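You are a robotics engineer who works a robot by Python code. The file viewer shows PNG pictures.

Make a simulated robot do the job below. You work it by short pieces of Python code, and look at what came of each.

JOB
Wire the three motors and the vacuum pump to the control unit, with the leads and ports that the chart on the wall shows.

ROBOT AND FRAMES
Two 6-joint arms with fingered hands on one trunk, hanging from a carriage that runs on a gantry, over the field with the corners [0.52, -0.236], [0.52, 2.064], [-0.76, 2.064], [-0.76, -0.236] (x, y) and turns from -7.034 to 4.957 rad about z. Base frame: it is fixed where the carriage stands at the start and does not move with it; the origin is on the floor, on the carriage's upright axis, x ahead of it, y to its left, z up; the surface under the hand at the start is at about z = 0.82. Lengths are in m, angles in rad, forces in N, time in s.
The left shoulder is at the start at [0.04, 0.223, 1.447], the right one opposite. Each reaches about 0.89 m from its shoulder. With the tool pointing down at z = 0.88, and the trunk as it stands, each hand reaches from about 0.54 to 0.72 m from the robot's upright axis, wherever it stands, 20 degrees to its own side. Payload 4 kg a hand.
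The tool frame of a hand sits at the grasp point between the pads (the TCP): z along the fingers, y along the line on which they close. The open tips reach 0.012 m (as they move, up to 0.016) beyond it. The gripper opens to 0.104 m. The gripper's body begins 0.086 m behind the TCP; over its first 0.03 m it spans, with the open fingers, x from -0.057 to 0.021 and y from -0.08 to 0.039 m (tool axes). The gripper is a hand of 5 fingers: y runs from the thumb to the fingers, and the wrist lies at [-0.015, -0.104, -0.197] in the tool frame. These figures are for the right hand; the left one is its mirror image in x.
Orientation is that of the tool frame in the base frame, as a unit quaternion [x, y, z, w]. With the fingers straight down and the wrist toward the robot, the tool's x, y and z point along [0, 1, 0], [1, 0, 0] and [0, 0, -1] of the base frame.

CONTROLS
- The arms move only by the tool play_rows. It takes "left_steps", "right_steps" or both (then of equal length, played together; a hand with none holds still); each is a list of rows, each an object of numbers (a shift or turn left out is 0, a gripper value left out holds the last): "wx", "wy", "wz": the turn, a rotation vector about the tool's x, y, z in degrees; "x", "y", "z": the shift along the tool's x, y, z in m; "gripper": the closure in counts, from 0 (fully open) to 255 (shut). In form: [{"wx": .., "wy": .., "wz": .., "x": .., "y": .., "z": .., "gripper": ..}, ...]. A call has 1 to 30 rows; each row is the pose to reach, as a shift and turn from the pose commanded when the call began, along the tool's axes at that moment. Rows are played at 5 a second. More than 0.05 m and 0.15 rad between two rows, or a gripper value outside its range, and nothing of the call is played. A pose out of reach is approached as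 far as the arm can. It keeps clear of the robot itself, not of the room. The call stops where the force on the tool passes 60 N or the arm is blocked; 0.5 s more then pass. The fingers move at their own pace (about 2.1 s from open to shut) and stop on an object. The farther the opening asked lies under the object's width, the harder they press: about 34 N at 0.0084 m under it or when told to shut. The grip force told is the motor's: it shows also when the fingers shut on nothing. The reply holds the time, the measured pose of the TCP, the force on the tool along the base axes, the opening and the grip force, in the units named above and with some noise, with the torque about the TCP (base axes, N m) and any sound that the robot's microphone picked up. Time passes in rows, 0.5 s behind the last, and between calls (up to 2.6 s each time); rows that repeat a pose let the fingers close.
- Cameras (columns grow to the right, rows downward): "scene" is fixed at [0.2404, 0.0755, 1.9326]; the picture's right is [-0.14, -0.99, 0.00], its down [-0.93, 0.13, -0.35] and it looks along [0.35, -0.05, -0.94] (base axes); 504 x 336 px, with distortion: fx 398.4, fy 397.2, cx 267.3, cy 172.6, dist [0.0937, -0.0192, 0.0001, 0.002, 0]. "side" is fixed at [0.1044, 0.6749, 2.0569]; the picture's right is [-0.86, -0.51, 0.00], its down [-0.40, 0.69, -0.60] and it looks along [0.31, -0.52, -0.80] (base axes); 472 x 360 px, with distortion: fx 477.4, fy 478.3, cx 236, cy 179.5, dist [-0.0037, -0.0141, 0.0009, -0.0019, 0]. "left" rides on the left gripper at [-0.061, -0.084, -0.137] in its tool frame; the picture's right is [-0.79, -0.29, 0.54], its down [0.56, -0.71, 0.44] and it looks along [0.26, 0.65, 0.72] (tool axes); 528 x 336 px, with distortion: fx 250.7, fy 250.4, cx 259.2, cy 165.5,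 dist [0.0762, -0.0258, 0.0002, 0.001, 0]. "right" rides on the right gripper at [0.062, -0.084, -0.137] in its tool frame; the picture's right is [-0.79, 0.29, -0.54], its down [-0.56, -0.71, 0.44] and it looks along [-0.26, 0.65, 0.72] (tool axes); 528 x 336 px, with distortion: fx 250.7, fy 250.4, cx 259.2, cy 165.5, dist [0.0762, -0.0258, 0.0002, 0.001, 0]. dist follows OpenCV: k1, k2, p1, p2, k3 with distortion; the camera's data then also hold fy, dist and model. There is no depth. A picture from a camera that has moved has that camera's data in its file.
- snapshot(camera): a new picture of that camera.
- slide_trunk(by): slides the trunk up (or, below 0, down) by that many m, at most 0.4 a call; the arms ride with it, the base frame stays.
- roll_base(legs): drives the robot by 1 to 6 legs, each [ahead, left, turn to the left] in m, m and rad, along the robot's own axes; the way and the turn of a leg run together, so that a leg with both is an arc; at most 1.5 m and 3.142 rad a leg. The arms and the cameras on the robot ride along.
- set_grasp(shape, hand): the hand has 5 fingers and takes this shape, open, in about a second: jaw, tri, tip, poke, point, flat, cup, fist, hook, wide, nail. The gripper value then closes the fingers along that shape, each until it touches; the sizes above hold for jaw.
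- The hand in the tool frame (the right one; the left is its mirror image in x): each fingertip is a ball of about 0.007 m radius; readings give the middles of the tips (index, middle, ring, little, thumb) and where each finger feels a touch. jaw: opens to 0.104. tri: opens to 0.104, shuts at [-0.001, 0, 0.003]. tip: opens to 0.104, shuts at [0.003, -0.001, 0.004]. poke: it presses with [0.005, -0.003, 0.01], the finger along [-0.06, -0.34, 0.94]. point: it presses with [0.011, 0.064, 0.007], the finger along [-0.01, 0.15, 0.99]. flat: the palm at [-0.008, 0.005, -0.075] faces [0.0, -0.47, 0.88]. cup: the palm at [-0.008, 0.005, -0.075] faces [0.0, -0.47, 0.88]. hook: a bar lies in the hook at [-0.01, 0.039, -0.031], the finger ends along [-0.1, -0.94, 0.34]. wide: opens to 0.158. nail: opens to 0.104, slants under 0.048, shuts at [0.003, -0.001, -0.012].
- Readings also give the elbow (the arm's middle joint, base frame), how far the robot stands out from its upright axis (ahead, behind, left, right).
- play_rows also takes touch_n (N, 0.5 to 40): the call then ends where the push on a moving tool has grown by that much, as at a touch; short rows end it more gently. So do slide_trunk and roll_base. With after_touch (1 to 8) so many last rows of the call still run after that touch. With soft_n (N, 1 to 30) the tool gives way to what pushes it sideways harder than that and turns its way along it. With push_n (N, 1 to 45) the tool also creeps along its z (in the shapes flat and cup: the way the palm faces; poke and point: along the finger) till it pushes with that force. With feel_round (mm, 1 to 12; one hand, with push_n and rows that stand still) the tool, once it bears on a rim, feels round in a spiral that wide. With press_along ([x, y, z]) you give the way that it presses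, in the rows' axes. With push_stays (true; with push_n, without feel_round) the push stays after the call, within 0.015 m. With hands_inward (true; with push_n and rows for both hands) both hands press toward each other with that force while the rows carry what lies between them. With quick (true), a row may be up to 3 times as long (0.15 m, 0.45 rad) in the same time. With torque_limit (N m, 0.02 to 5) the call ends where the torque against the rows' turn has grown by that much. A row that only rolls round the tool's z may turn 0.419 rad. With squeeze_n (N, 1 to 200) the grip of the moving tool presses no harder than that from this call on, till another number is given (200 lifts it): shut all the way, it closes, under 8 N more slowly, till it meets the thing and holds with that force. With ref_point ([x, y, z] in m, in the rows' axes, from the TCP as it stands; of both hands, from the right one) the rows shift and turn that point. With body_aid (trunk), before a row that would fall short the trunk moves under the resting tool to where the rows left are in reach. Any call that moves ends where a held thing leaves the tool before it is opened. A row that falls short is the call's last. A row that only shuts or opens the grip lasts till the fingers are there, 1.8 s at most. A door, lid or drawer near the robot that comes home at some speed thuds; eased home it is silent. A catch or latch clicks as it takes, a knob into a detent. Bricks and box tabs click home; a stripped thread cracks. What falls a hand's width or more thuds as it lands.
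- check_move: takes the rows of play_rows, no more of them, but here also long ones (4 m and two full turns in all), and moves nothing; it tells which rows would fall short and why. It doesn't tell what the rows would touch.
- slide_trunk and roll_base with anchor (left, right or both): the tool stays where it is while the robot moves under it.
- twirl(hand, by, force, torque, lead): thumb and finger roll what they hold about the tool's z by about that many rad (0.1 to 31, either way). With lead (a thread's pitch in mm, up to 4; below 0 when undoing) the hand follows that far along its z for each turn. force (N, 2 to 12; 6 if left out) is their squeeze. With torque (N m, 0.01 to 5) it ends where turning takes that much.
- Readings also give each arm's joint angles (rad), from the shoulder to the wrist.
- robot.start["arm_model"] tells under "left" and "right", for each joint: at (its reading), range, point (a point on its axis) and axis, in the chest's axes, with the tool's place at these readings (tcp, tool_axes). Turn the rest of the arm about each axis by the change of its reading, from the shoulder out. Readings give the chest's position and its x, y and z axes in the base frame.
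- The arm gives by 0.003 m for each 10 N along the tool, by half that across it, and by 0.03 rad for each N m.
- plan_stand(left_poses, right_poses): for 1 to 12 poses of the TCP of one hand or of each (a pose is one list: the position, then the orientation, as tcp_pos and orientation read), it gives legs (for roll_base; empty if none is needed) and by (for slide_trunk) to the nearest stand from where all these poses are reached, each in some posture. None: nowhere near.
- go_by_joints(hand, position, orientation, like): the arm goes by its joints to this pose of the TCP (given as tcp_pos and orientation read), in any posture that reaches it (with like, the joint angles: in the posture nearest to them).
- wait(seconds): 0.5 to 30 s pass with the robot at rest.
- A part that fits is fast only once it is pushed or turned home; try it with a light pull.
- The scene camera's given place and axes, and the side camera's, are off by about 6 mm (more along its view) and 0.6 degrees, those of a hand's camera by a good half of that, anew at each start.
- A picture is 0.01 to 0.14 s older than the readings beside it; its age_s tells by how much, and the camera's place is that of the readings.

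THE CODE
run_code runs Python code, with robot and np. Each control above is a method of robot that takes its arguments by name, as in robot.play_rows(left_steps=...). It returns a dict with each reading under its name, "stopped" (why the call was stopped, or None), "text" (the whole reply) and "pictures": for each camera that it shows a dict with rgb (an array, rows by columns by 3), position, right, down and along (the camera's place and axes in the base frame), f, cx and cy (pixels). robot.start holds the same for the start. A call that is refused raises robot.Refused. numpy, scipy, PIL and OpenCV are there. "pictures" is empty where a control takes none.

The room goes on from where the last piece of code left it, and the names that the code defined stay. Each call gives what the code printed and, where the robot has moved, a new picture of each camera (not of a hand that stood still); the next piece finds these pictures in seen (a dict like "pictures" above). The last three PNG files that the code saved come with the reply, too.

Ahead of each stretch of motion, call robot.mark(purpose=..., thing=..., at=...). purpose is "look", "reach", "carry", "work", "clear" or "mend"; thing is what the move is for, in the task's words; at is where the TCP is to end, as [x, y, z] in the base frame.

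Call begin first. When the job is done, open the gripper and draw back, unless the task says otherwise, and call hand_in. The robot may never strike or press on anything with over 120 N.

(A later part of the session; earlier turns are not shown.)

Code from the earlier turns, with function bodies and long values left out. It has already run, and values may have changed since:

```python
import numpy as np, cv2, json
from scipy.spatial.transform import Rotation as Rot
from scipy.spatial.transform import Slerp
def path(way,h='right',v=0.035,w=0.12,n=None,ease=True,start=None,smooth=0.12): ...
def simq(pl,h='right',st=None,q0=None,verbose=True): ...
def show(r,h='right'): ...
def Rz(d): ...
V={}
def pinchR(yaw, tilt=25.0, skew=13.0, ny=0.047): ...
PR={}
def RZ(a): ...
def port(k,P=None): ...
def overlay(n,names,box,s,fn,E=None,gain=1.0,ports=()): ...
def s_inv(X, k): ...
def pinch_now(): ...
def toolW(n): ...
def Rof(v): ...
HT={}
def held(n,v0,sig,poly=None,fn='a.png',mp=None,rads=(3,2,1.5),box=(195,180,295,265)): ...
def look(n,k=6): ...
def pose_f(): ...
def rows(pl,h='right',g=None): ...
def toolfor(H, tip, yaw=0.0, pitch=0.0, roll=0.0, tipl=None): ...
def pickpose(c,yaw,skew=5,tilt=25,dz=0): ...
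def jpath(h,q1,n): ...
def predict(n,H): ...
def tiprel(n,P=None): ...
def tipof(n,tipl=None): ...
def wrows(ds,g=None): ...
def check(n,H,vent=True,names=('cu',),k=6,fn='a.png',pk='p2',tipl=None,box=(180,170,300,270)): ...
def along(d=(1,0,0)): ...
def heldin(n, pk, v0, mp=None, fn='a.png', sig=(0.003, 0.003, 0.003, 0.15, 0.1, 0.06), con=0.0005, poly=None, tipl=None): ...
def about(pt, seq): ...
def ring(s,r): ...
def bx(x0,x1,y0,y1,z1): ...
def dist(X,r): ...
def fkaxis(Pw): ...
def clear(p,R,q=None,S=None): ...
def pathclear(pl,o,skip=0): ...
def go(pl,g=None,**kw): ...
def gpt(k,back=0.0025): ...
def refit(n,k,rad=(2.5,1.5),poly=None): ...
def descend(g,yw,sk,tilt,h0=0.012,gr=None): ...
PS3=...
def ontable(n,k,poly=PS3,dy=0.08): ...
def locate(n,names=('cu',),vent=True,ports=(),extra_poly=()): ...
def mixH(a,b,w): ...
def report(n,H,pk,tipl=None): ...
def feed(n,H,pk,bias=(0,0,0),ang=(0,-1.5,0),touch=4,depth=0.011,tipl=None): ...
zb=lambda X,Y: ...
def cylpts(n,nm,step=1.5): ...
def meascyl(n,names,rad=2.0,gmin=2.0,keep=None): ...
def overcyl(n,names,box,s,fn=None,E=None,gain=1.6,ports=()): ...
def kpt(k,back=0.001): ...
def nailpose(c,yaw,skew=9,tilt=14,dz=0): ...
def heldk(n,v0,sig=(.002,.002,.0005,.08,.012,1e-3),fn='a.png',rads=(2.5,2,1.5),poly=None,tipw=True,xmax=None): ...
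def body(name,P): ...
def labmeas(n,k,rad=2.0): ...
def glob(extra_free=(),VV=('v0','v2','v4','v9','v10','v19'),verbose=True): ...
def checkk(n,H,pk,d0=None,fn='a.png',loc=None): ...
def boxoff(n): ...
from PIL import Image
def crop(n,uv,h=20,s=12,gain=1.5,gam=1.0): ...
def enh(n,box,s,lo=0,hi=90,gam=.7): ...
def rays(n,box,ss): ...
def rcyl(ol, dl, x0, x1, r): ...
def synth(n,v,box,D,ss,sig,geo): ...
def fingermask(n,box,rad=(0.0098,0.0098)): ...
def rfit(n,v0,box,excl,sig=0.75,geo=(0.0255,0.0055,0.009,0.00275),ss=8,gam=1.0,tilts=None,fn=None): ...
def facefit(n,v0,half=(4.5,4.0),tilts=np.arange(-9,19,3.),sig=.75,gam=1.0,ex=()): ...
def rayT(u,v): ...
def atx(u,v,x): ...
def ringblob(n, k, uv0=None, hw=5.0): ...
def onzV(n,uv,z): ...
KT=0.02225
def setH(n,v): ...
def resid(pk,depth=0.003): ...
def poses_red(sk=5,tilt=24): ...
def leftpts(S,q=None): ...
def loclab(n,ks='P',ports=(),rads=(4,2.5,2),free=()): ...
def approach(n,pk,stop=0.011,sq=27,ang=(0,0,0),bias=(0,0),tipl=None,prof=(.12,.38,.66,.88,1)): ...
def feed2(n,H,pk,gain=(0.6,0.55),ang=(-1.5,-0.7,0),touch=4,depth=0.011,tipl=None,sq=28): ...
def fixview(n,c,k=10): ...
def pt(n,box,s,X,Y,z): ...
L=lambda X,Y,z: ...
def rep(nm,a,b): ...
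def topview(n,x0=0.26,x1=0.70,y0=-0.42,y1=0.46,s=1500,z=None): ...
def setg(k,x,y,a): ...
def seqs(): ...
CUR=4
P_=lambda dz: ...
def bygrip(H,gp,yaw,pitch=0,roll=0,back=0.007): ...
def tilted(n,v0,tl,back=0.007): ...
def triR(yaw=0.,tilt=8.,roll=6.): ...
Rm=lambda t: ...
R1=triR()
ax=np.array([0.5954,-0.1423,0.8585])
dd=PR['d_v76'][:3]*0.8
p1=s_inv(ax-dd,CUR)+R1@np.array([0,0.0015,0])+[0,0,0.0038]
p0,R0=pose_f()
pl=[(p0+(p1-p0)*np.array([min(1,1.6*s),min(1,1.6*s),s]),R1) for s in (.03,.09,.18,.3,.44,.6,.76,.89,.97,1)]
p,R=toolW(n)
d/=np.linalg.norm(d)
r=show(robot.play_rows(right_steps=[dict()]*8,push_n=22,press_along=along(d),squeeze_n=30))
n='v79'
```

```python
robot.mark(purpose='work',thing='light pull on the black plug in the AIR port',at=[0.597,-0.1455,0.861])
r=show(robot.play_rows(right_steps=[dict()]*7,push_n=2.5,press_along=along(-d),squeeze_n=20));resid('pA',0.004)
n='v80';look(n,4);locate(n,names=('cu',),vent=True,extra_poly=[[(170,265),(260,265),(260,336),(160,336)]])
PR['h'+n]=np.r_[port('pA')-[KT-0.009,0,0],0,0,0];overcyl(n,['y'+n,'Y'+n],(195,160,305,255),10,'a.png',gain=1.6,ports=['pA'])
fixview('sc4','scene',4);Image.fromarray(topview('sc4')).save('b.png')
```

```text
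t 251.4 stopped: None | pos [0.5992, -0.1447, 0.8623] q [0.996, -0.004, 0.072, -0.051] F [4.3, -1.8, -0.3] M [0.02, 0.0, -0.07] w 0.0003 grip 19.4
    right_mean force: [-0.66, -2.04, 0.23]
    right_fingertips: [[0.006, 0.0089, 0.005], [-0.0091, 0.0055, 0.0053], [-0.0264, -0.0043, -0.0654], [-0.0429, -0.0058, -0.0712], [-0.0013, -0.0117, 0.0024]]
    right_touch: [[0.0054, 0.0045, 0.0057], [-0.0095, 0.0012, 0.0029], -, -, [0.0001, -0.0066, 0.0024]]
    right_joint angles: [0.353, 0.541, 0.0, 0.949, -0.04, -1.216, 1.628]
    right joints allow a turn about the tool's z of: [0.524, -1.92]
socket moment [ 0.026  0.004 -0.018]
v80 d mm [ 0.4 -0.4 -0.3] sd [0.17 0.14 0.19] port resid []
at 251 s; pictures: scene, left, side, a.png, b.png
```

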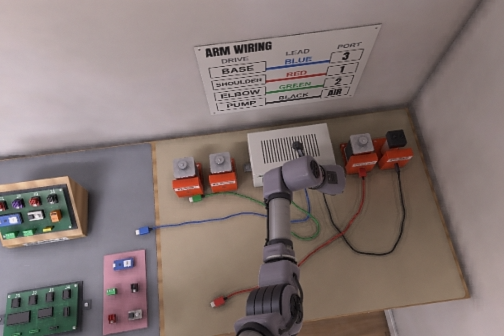

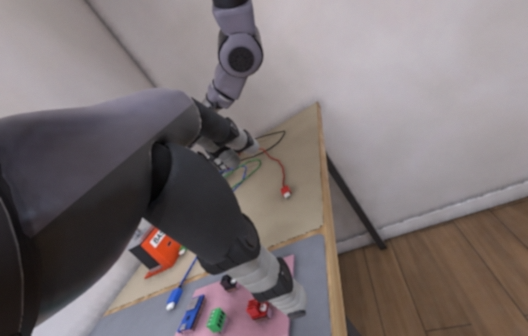

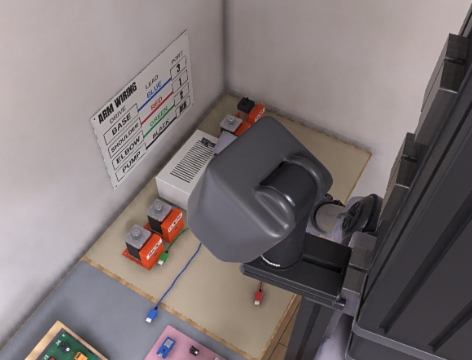

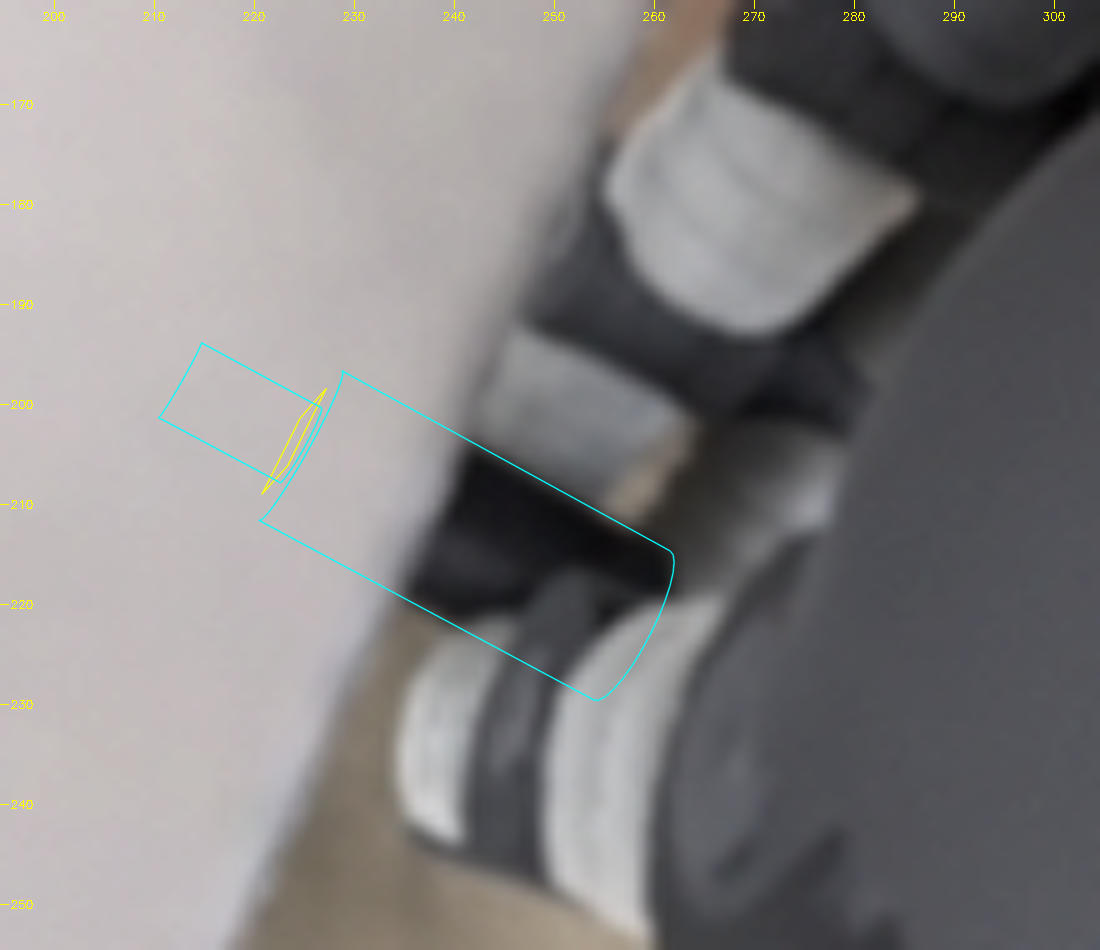

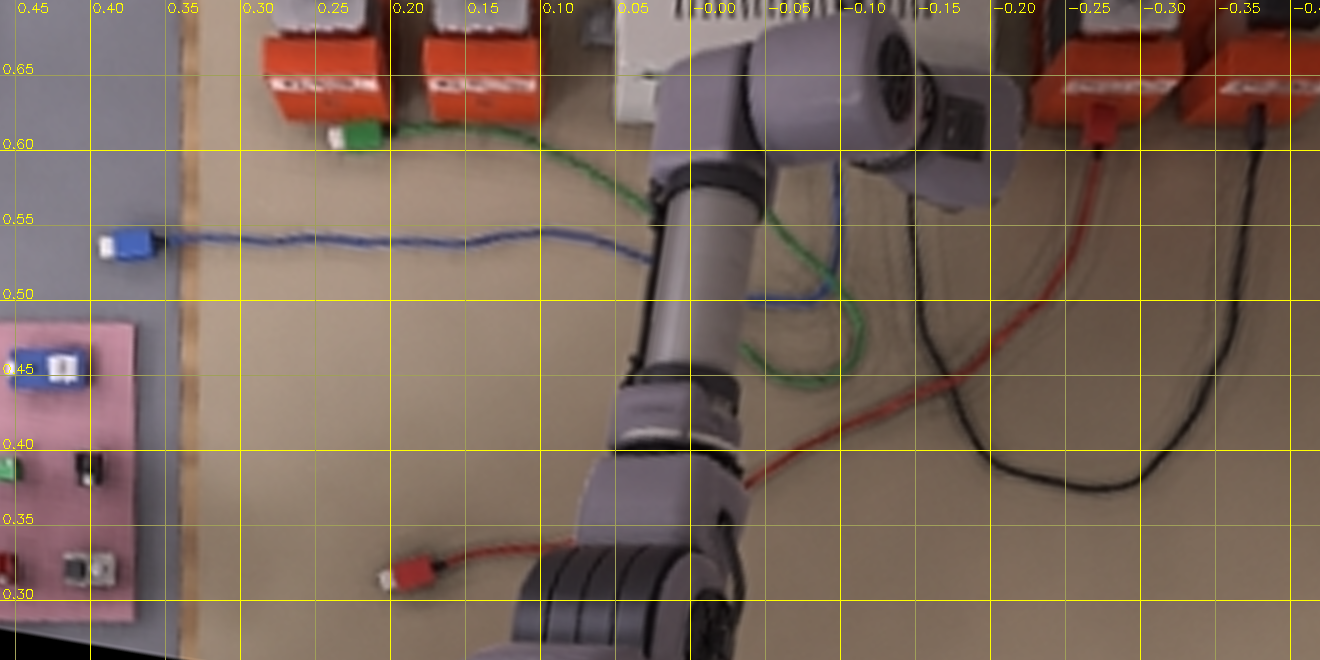

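```python
p0,R0=pose_f();p1=np.array([0.570,-0.128,0.905]);R1=Rz(12)@pinchR(0,16,0,0.02)
robot.mark(purpose='clear',thing='black plug in the AIR port',at=[float(x) for x in p1])
sl=Slerp([0,1],Rot.from_matrix([R0,R1]));Rm=lambda t:sl(t).as_matrix()
pl=[(p0+[0.0008,0,0],R0),(p0+[0,0,0.001],R0),(p0+[-.003,0,0.008],Rm(.05)),(p0+[-.009,.002,.021],Rm(.25)),(p0+[-.018,.008,.034],Rm(.6)),(p1+[.003,-.002,-.002],Rm(.9)),(p1,R1)]
o=simq(pl);pathclear(pl,o,2);rr=rows(pl)
for x,gg in zip(rr,(200,200,200,190,170,150,130)): x['gripper']=gg
print(robot.check_move(right_steps=rr)['text'].split('\n')[0])
r=show(robot.play_rows(right_steps=rr))
r=show(robot.set_grasp(shape='tip',hand='right'))
n='v81';look(n,3);Image.fromarray(V[n]['rgb']).resize((1584,1008),Image.LANCZOS).save('b.png')
setg('rdL',0.318,0.187,104);g,yw=gpt('rdL',0.0032);ph,Rh=pickpose(g,yw,10,24,0.022)
robot.mark(purpose='reach',thing="red lead's left plug",at=[float(x) for x in pickpose(g,yw,10,24,0)[0]])
pl=path([(ph+[0.012,-0.02,0.026],Rz(-6)@Rh),(ph,Rh)],v=0.034,w=0.125,start=pose_f(),smooth=0.08)
r=go(pl,g=178)
n='v82';look(n,4);E=refit(n,'rdL',rad=(4,2.5,1.5));overlay(n,['grdL','GrdL'],(180,150,330,280),8,'a.png',E,1.2)
```

```text
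right 7 rows; max err 0.0000 min margin 0.75 end q [-0.01  0.67  1.45  0.04 -1.18  1.7 ] joints min y -0.089 max x 0.563 min z 1.018 elbow [ 0.17 -0.    1.11] wrist [ 0.48 -0.04  1.09]
clearance {'wrist': ('cu', 0.081), 'cam': ('cu', 0.088), 'thumb': ('cu', 0.014), 'fing': ('cu', 0.005), 'fore': ('cu', 0.086)}
every row is in reach
t 254.8 stopped: None | pos [0.5688, -0.1276, 0.9047] q [0.985, 0.106, 0.136, -0.026] F [0.8, 0.0, -0.7] M [0.0, 0.04, 0.01] w 0.0478 grip 0.1
    right_fingertips: [[0.0079, 0.0319, 0.0041], [-0.01, 0.0317, 0.0044], [-0.0269, -0.0069, -0.0556], [-0.0415, -0.0088, -0.0629], [0.0002, -0.0332, 0.0034]]
    right_joint angles: [-0.019, 0.677, 0.0, 1.454, 0.042, -1.183, 1.7]
    right joints allow a turn about the tool's z of: [1.745, -1.222]
t 255.7 stopped: None | pos [0.5683, -0.1275, 0.9046] q [0.985, 0.106, 0.135, -0.026] F [-0.9, -0.5, -0.7] M [0.0, -0.01, 0.03] w 0.1039 grip 0.1
    right_fingertips: [[0.0108, 0.0579, 0.0031], [-0.0095, -0.0043, -0.0454], [-0.0269, -0.0069, -0.0556], [-0.0415, -0.0088, -0.0629], [0.0004, -0.0599, 0.0021]]
    right_joint angles: [-0.021, 0.677, 0.0, 1.456, 0.044, -1.185, 1.7]
right 14 rows; max err 0.0000 min margin 0.33 end q [-0.79  0.47  2.16  0.54 -0.64  0.36] joints min y -0.068 max x 0.489 min z 0.990 elbow [-0.06  0.02  1.14] wrist [0.23 0.08 1.03]
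clearance {'wrist': ('cu', 0.142), 'cam': ('cu', 0.133), 'thumb': ('cu', 0.06), 'fing': ('cu', 0.045), 'fore': ('cu', 0.159)}
t 258.9 stopped: None | pos [0.3191, 0.179, 0.8493] q [0.664, 0.719, 0.124, -0.167] F [0.2, 0.6, -0.6] M [0.02, -0.02, 0.02] w 0.0295 grip 0.1
    right_fingertips: [[0.0072, 0.0224, 0.0038], [-0.0097, -0.0046, -0.0474], [-0.0269, -0.0069, -0.0556], [-0.0407, -0.0102, -0.0618], [0.0004, -0.0248, 0.0028]]
    right_joint angles: [-0.787, 0.464, 0.0, 2.157, 0.539, -0.634, 0.356]
    right joints allow a turn about the tool's z of: [1.92, -2.443]
rdL [0.3173 0.1844] 105.4
at 259 s; pictures: scene, right, side, b.png, a.png
```

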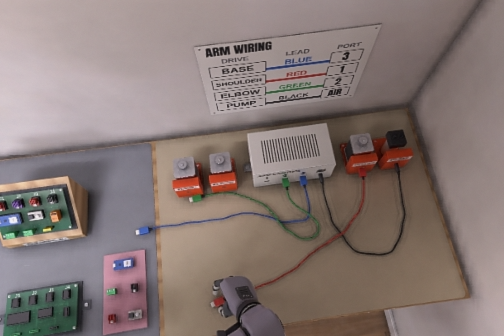

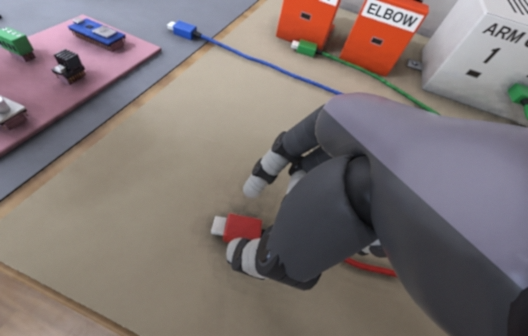

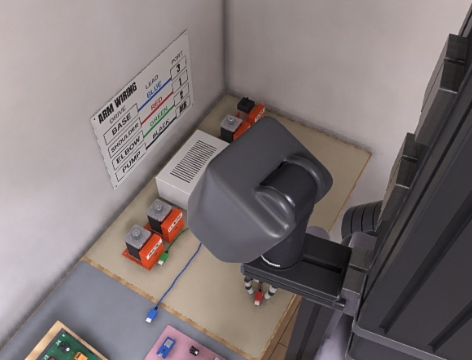

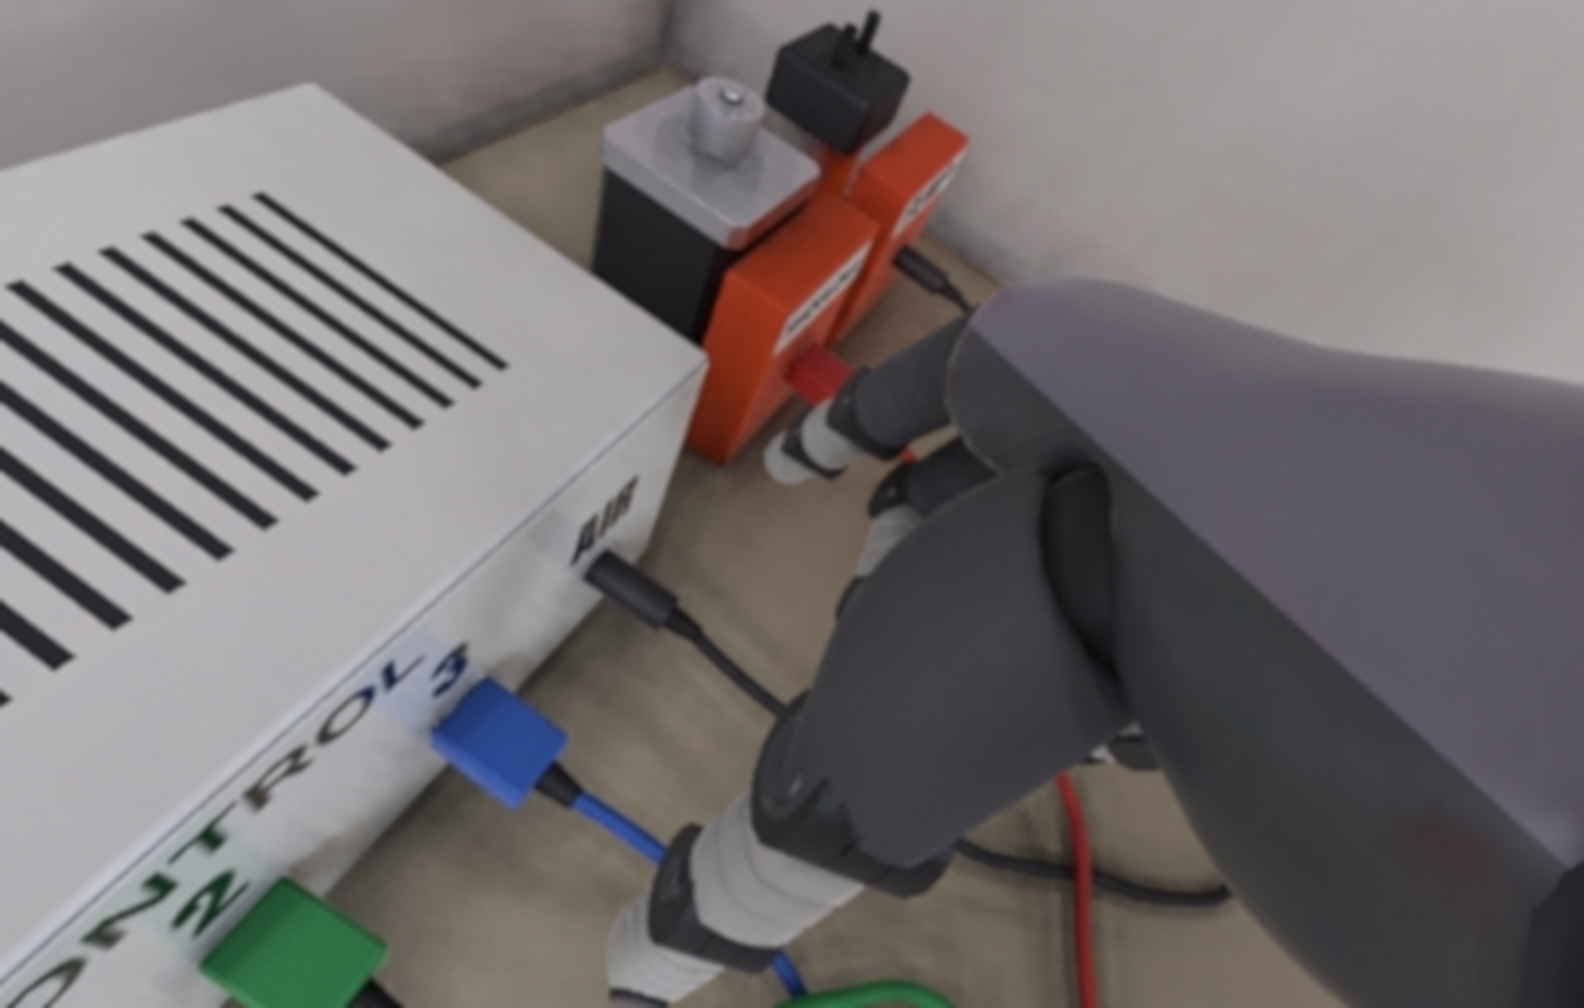

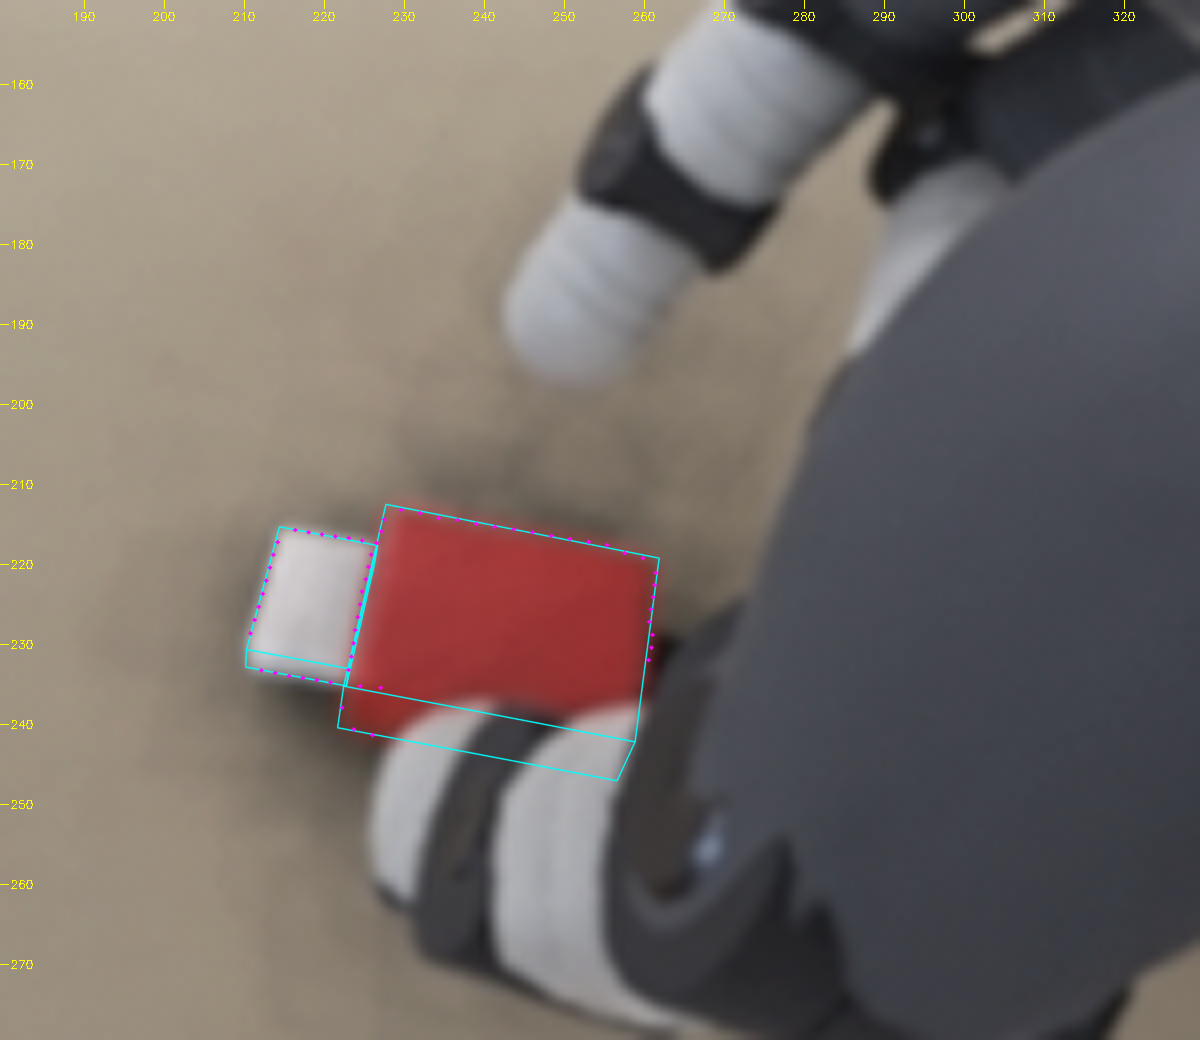

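```python
def descend(g,yw,sk,tilt,h0=0.012,gr=None,touch=2.0):
    P_=lambda dz:pickpose(g,yw,sk,tilt,dz)
    pl=path([P_(h0),P_(0.004)],v=0.007,w=0.04,ease=False,smooth=0.05,start=pose_f())+[P_(z) for z in (0.0025,0.0012,0,-0.001,-0.002,-0.003,-0.004)]
    r=go(pl,g=gr,touch_n=touch);print('tips',pinch_now(),'aim',g);return r
g,yw=gpt('rdL',0.0035)
r=descend(g,yw,10,24)
r=show(robot.play_rows(right_steps=[dict(gripper=255)]*3,squeeze_n=14))
look('v83',4);ontable('v83','rdL',dy=0.04)
```

```text
right 10 rows; max err 0.0000 min margin 0.38 end q [-0.75  0.44  2.08  0.62 -0.62  0.23] joints min y 0.022 max x 0.264 min z 0.964 elbow [-0.06  0.03  1.13] wrist [0.24 0.07 1.01]
clearance {'wrist': ('cu', 0.316), 'cam': ('E', 0.369), 'thumb': ('E', 0.304), 'fing': ('E', 0.248), 'fore': ('E', 0.367)}
t 261.3 stopped: stopped in row 9 (right hand): the force on the tool changed by as much as was asked; the commanded pose now lies on the row's line, as far along as the tool got | pos [0.3198, 0.1735, 0.832] q [0.656, 0.726, 0.118, -0.173] F [-0.2, 0.4, 0.3] M [0.03, 0.02, -0.03] w 0.031 grip 0.0
    right_fingertips: [[0.0072, 0.0224, 0.0038], [-0.0097, -0.0046, -0.0474], [-0.0269, -0.0069, -0.0556], [-0.0407, -0.0102, -0.0618], [0.0004, -0.0248, 0.0028]]
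    right_touch: [-, -, -, -, [-0.0067, -0.0267, 0.0117]]
    right_joint angles: [-0.752, 0.459, 0.0, 2.094, 0.611, -0.632, 0.271]
    right joints allow a turn about the tool's z of: [1.92, -2.443]
    stopped in row 9 (right hand): the force on the tool changed by as much as was asked; the commanded pose now lies on the row's line, as far along as the tool got
tips (array([0.3411, 0.1841, 0.8302]), array([0.2949, 0.1722, 0.831 ])) aim [0.3185 0.1802 0.8285]
t 263.4 stopped: None | pos [0.3196, 0.1734, 0.8323] q [0.656, 0.725, 0.119, -0.173] F [-1.1, -0.3, 2.9] M [0.0, 0.04, 0.01] w 0.0125 grip 13.7
    right_mean force: [-1.06, 0.13, 2.17]
    right_fingertips: [[0.0053, 0.0095, 0.0043], [-0.0104, -0.0044, -0.0557], [-0.027, -0.0065, -0.0637], [-0.0422, -0.0086, -0.0687], [-0.0011, -0.0171, 0.0034]]
    right_touch: [[0.0048, 0.0059, 0.0041], -, -, -, [-0.001, -0.0132, 0.0044]]
    right_joint angles: [-0.752, 0.459, 0.0, 2.096, 0.611, -0.632, 0.271]
    right joints allow a turn about the tool's z of: [1.92, -2.443]
n 51 rms 0.532
held centre [0.318  0.184  0.8267] yaw,pitch,roll [110.    0.2   0. ] sd [0.34 0.18 0.29] [1.2 0.8 1.7] in tool [ 0.0059 -0.0007  0.0087] [ 0.8814 -0.2341  0.4104]
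tips [[-4.7, -9.5, 3.1], [-4.5, 17.9, 2.8]]
at 263 s; pictures: scene, right, side, b.png
```

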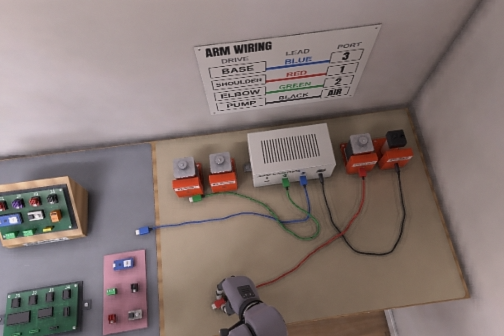

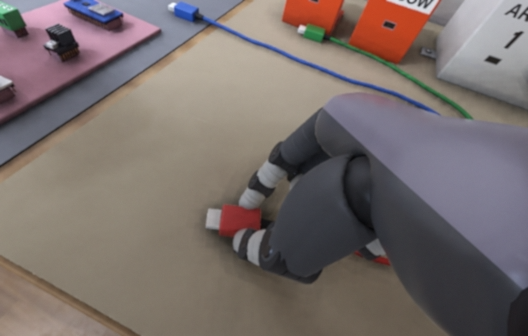

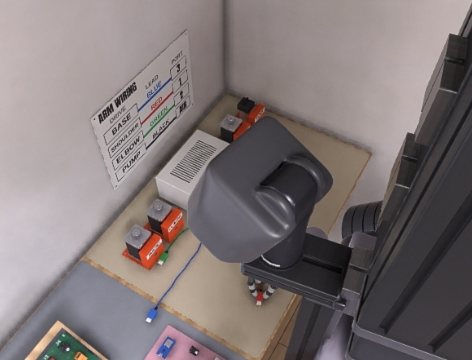

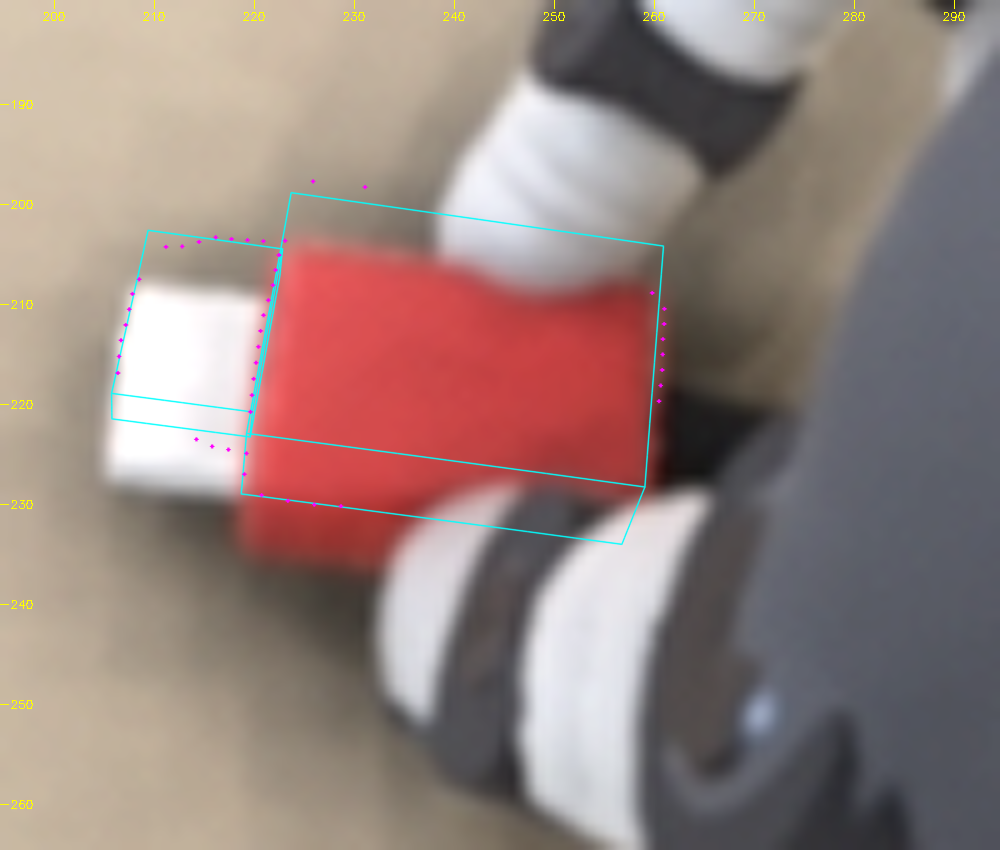

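```python
def grabbed(n,k):
    v0=predict(n,HT['v59']);p,R=toolW(n);v0[:3]+=R@[0.001,-0.0015,0];v0[2]=PR['tab'][0]+PR['plug'][2]/2;v0[4:]=0
    held(n,v0,[.003,.003,.0003,.1,.015,.03],poly=PS3,fn='b.png',rads=(3,3,2,1.5));print('tips',(tiprel(n)*1e3).round(1).tolist())
grabbed('v83','rdL')
H=HT['v83'];p0,R0=pose_f()
p1,R1=toolfor(H,port('p1')-[0.045,0,0],0,2,0)
robot.mark(purpose='carry',thing="red lead's plug to port 1",at=[float(x) for x in p1])
lift=[(p0+[0,0,z],R0) for z in (0.003,0.009,0.018)]
pl=lift+path([(p0+[0.03,-0.025,0.043],Rz(-12)@R0),(p1+[-0.06,0.015,0.012],Rz(14)@R1),(p1,R1)],v=0.025,w=0.125,start=lift[-1])
r=go(pl,squeeze_n=16)
n='v84';look(n,6);report(n,H,'p1');overlay(n,['h'+n,'H'+n,'cu'],(90,110,300,280),6,'a.png',None,1.3,['p1','p2'])
```

```text
n 70 rms 0.544
held centre [0.3145 0.1826 0.8267] yaw,pitch,roll [111.1   0.2  -0.6] sd [0.19 0.11 0.29] [0.6 0.8 1.3] in tool [ 0.005  -0.0043  0.0084] [ 0.8772 -0.2518  0.4089]
tips [[-4.9, -13.2, 3.0], [-4.2, 14.2, 2.9]]
right 22 rows; max err 0.0000 min margin 0.35 end q [ 0.06  0.23  1.47 -0.45 -1.48  2.15] joints min y 0.004 max x 0.492 min z 0.973 elbow [0.17 0.14 1.05] wrist [0.48 0.12 1.05]
clearance {'wrist': ('cu', 0.116), 'cam': ('cu', 0.102), 'thumb': ('cu', 0.062), 'fing': ('cu', 0.074), 'fore': ('E', 0.126)}
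t 268.3 stopped: None | pos [0.5465, 0.0129, 0.8643] q [0.972, -0.128, 0.197, -0.002] F [0.2, -0.3, -0.1] M [-0.03, 0.01, -0.01] w 0.0122 grip 7.4
    right_fingertips: [[0.0053, 0.0095, 0.0043], [-0.0098, -0.0022, -0.0595], [-0.0268, -0.0044, -0.0655], [-0.0431, -0.0074, -0.0708], [0.0004, -0.0169, 0.003]]
    right_touch: [[0.0043, 0.0062, 0.0042], -, -, -, [0.0009, -0.0125, 0.0031]]
    right_joint angles: [0.065, 0.225, 0.0, 1.464, -0.464, -1.47, 2.152]
    right joints allow a turn about the tool's z of: [1.047, -1.745]
v84 tip-port mm [-43.     2.92  -0.12] ypr [ 0.4  1.6 -0.1]
at 268 s; pictures: scene, right, side, b.png, a.png
```

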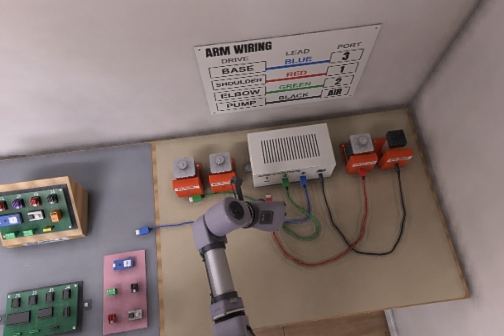

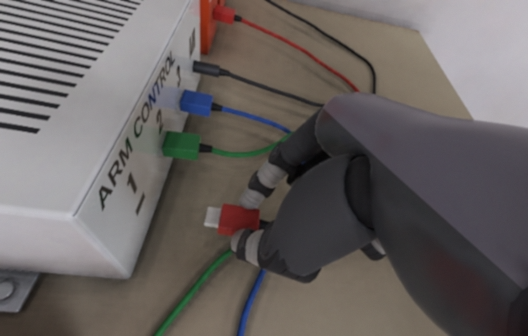

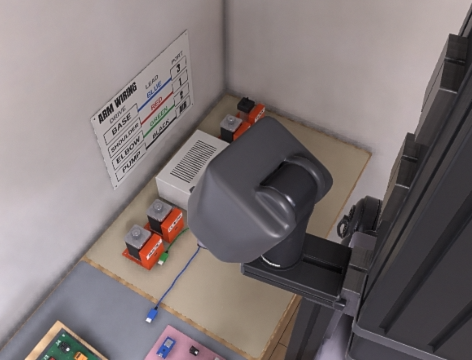

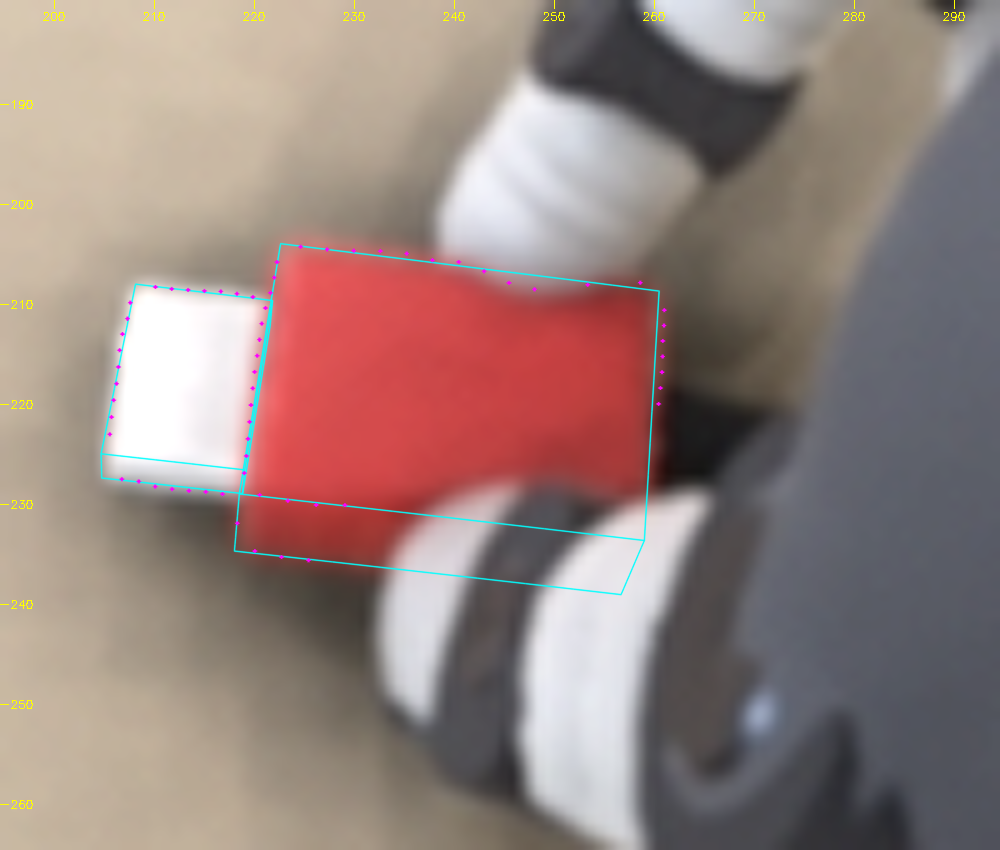

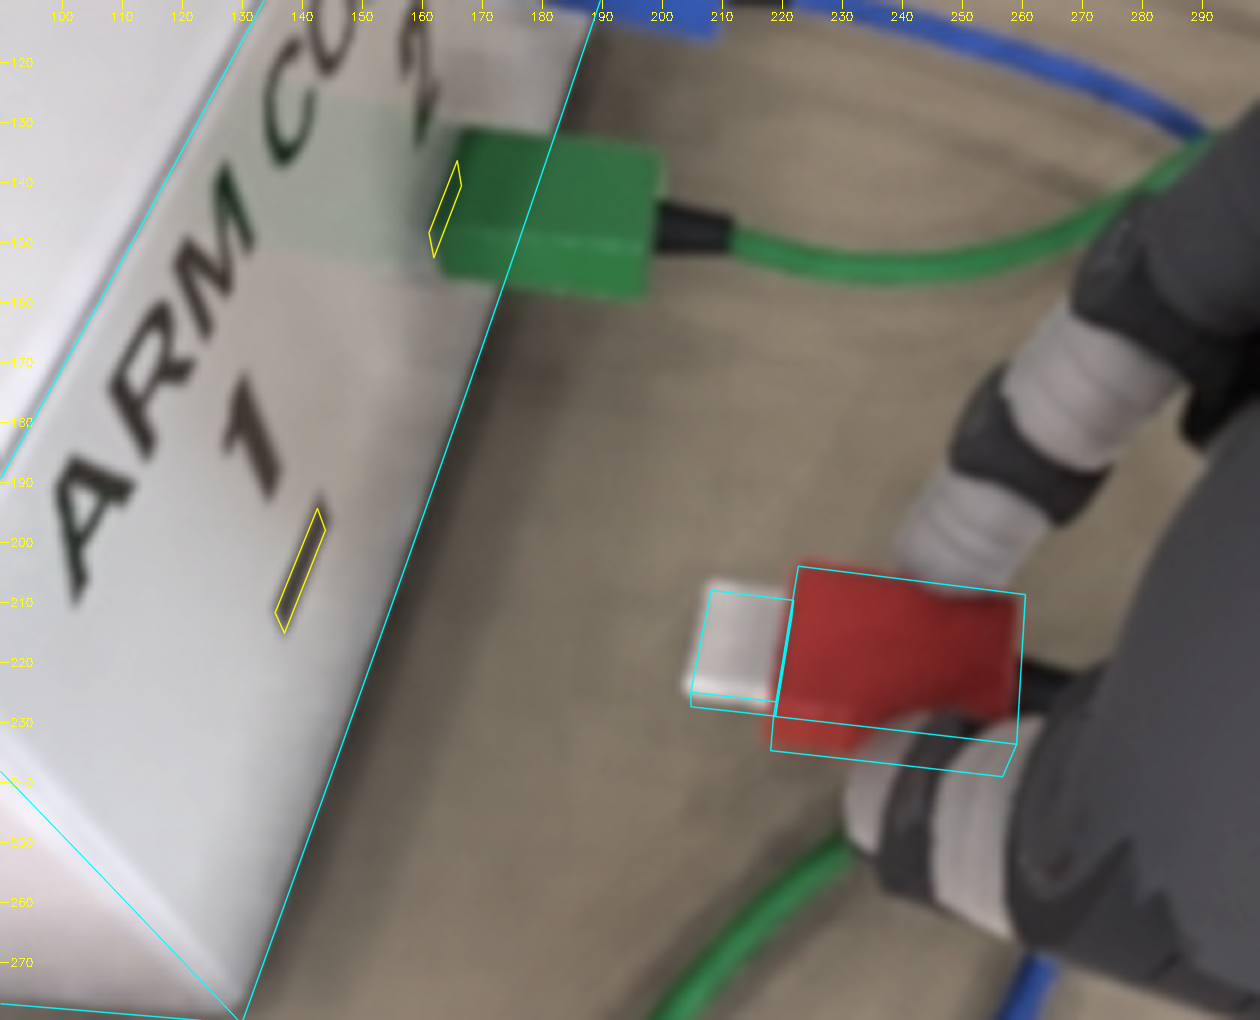

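```python
locate(n,names=('cu',),vent=True,ports=['p1'],extra_poly=[[(160,125),(215,125),(215,165),(155,165)],[(175,85),(225,85),(225,120),(175,120)],[(188,55),(230,55),(230,80),(188,80)]])
held(n,predict(n,H),[.001,.001,.0008,.06,.06,.04],poly=PS3,fn='b.png',rads=(2.5,2,1.5));report(n,HT[n],'p1');print((tiprel(n)*1e3).round(1))
def approach2(n,pk,stop=0.010,sq=27,ang=(0,0,0),aim=(0,0),gain=(.7,.7),nr=9):
    e=tipof(n)-port(pk);tip=tipof(n);a=np.array(ang)-np.degrees(PR['h'+n][3:]);a[2]*=.5
    d=np.array([-stop-e[0],(aim[0]-e[1])*gain[0],(aim[1]-e[2])*gain[1]]);prof=np.sin(np.linspace(0,np.pi/2,nr+1)[1:])**1.3
    seq=[(d[0]*s,d[1]*min(1,2.2*s),d[2]*min(1,2.2*s),*(a*min(1,2.2*s))) for s in prof]
    return show(robot.play_rows(right_steps=about(tip,seq),squeeze_n=sq))
robot.mark(purpose='carry',thing="red lead's plug to port 1",at=[float(x) for x in pose_f()[0]+[0.033,-0.002,0]])
r=approach2(n,'p1',ang=(-3,0,0),aim=(-0.001,0))
n='v85';look(n,6);locate(n,names=('cu',),vent=True,extra_poly=[[(200,120),(260,120),(260,165),(195,165)],[(215,50),(270,50),(270,120),(205,120)]])
held(n,predict(n,HT['v84']),[.001,.001,.0008,.08,.05,.04],poly=PS3,fn='a.png',rads=(3,2.5,2,1.5));report(n,HT[n],'p1');print((tiprel(n)*1e3).round(1))
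```

```text
v84 d mm [-0.5  0.3 -0.6] sd [0.19 0.21 0.19] port resid [('p1', [-0.91, -0.07])]
n 69 rms 0.485
held centre [0.5562 0.0168 0.8586] yaw,pitch,roll [-1.6 -0.4  0. ] sd [0.11 0.3  0.59] [0.7 1.5 2.1] in tool [ 0.0056 -0.0041  0.0092] [ 0.8993 -0.2203  0.3778]
v84 tip-port mm [-42.69   2.31  -0.52] ypr [-1.6 -0.4  0. ]
[[ -5.1 -13.    3.6]
 [ -4.2  13.9   4.5]]
t 270.3 stopped: None | pos [0.578, 0.0122, 0.8662] q [0.971, -0.14, 0.192, 0.001] F [0.9, -0.6, -0.5] M [0.0, 0.02, 0.02] w 0.0113 grip 12.0
    right_fingertips: [[0.0053, 0.0095, 0.0043], [-0.0098, -0.0022, -0.0595], [-0.0268, -0.0044, -0.0655], [-0.0431, -0.0074, -0.0708], [-0.0011, -0.0153, 0.0032]]
    right_touch: [[0.0052, 0.0061, 0.0037], -, -, -, [0.0011, -0.011, 0.0024]]
    right_joint angles: [0.176, 0.218, 0.0, 1.33, -0.473, -1.459, 2.154]
    right joints allow a turn about the tool's z of: [1.047, -1.92]
v85 d mm [-0.4 -0.5 -0.7] sd [0.19 0.19 0.17] port resid []
n 71 rms 0.575
held centre [0.587  0.0143 0.8593] yaw,pitch,roll [-0.1 -0.3  1.8] sd [0.09 0.3  0.59] [0.7 1.2 2. ] in tool [ 0.0051 -0.0038  0.0093] [ 0.8902 -0.2681  0.3682]
v85 tip-port mm [-11.85   0.41   0.13] ypr [-0.1 -0.3  1.8]
[[ -5.2 -12.5   4.4]
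 [ -4.7  13.2   3.6]]
at 270 s; pictures: scene, right, side, b.png, a.png
```

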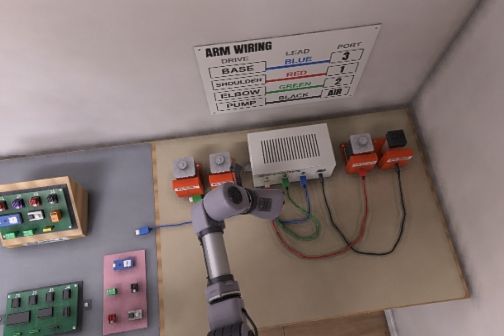

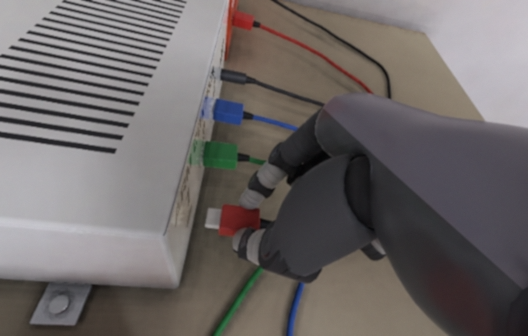

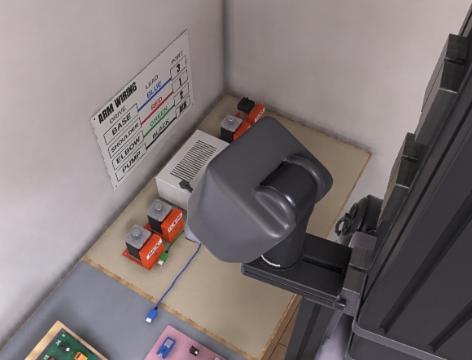

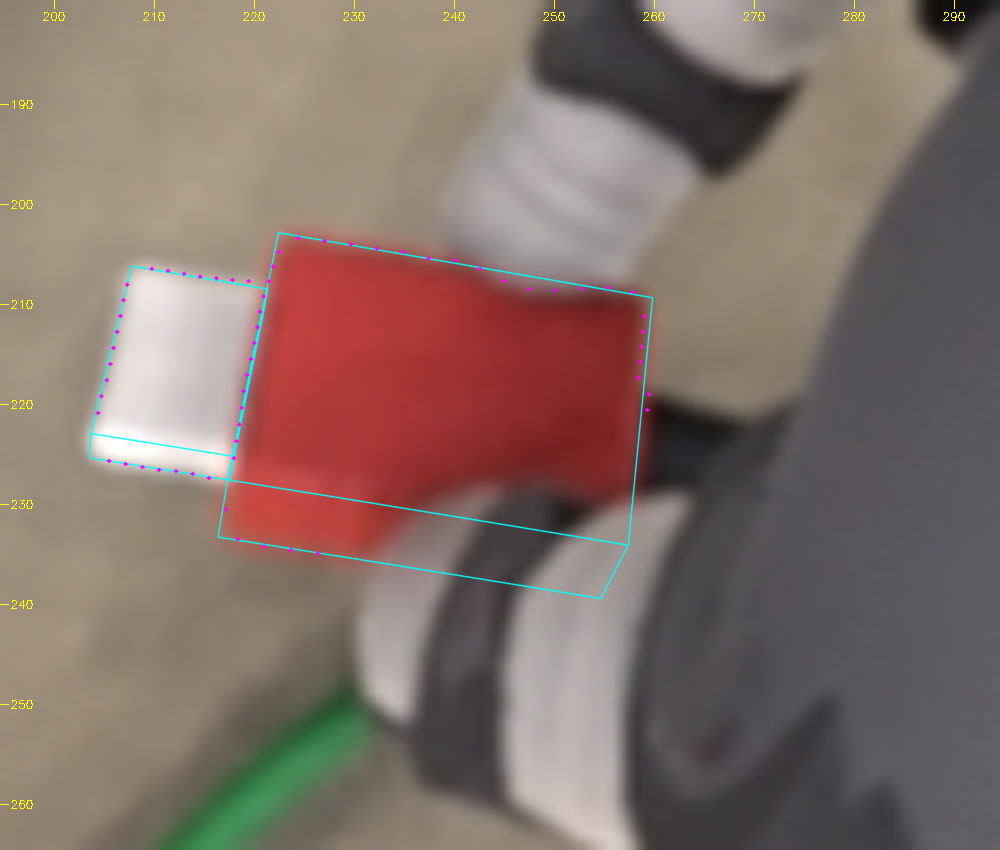

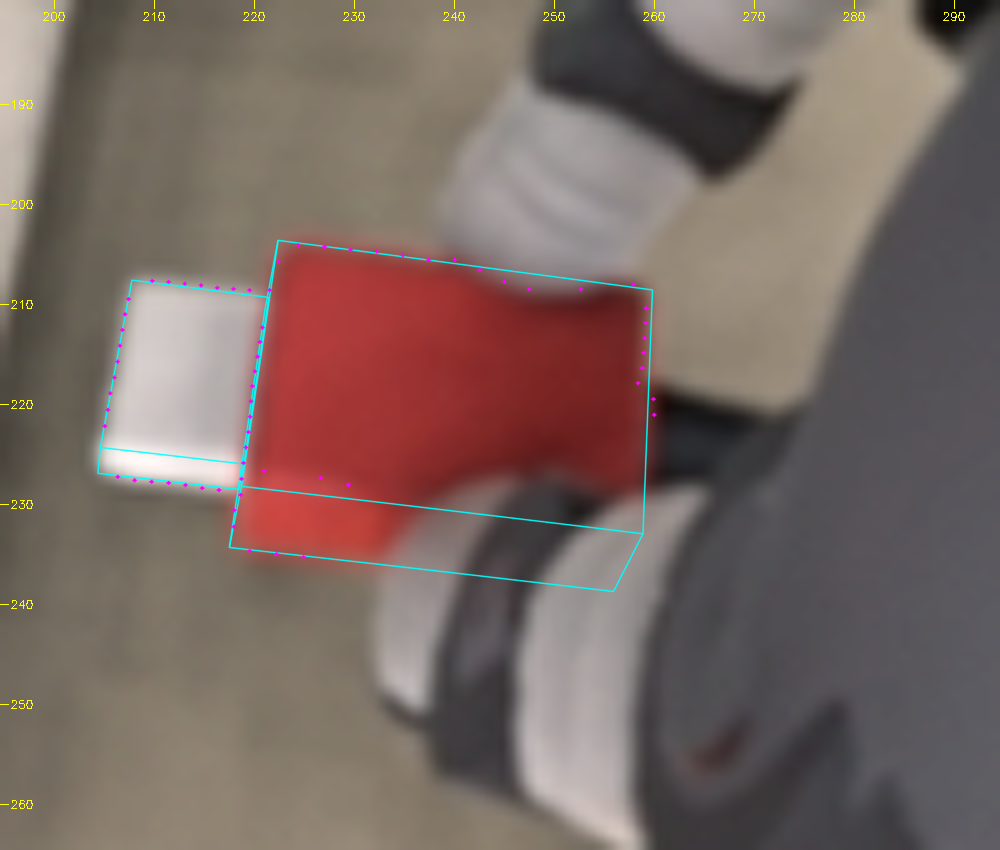

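```python
def feed3(n,pk,dyaw=-3.5,gain=(0.7,0.55),touch=5,depth=0.009,sq=26,aimy=0.0003):
    v=PR['h'+n];gp=v[:3]-Rof(v)@[0.0045,0,0];e=tipof(n)-port(pk);eg=gp-port(pk)
    a=np.array([dyaw,0,0])-np.degrees(v[3:])*[1,1,.4]
    xs=list(np.arange(e[0]+0.0025,-0.003,0.0025))+list(np.arange(-0.002,depth+1e-6,0.00125));seq=[]
    for i,x in enumerate(xs):
        t=min(1,(i+1)/3);seq.append((x-e[0],(aimy-eg[1])*gain[0]*t,-eg[2]*gain[1]*t,*(a*t)))
    return show(robot.play_rows(right_steps=about(gp,seq),touch_n=touch,squeeze_n=sq))
robot.mark(purpose='work',thing="red lead's plug into port 1",at=[float(x) for x in pose_f()[0]+[0.021,0,0]])
r=feed3('v85','p1');resid('p1',0.002)
n='v86';look(n,4);locate(n,names=('cu',),vent=True,extra_poly=[[(200,120),(280,120),(280,175),(195,175)],[(215,50),(290,50),(290,120),(205,120)]])
report(n,HT['v85'],'p1');overlay(n,['h'+n,'H'+n],(180,170,290,260),10,'a.png',None,1.4,['p1'])
```

```text
t 272.8 stopped: stopped in row 10 (right hand): the force on the tool changed by as much as was asked; the commanded pose now lies on the row's line, as far along as the tool got | pos [0.5907, 0.0099, 0.8658] q [0.967, -0.167, 0.19, 0.011] F [-4.1, 0.6, 0.7] M [0.03, -0.01, 0.03] w 0.0096 grip 24.8
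    right_fingertips: [[0.0053, 0.0095, 0.0043], [-0.0098, -0.0022, -0.0595], [-0.0268, -0.0044, -0.0655], [-0.0431, -0.0074, -0.0708], [-0.0016, -0.0151, 0.0015]]
    right_touch: [[0.0052, 0.0059, 0.0034], -, -, -, [-0.0004, -0.011, 0.0032]]
    right_joint angles: [0.246, 0.206, 0.0, 1.234, -0.497, -1.471, 2.201]
    right joints allow a turn about the tool's z of: [1.047, -4.887]
    stopped in row 10 (right hand): the force on the tool changed by as much as was asked; the commanded pose now lies on the row's line, as far along as the tool got
socket moment [ 0.025 -0.008 -0.001]
v86 d mm [ 0.4 -0.2  0. ] sd [0.21 0.18 0.16] port resid []
v86 tip-port mm [ 1.17 -2.75 -1.25] ypr [-3.5 -0.1  1.2]
at 273 s; pictures: scene, right, side, a.png
```

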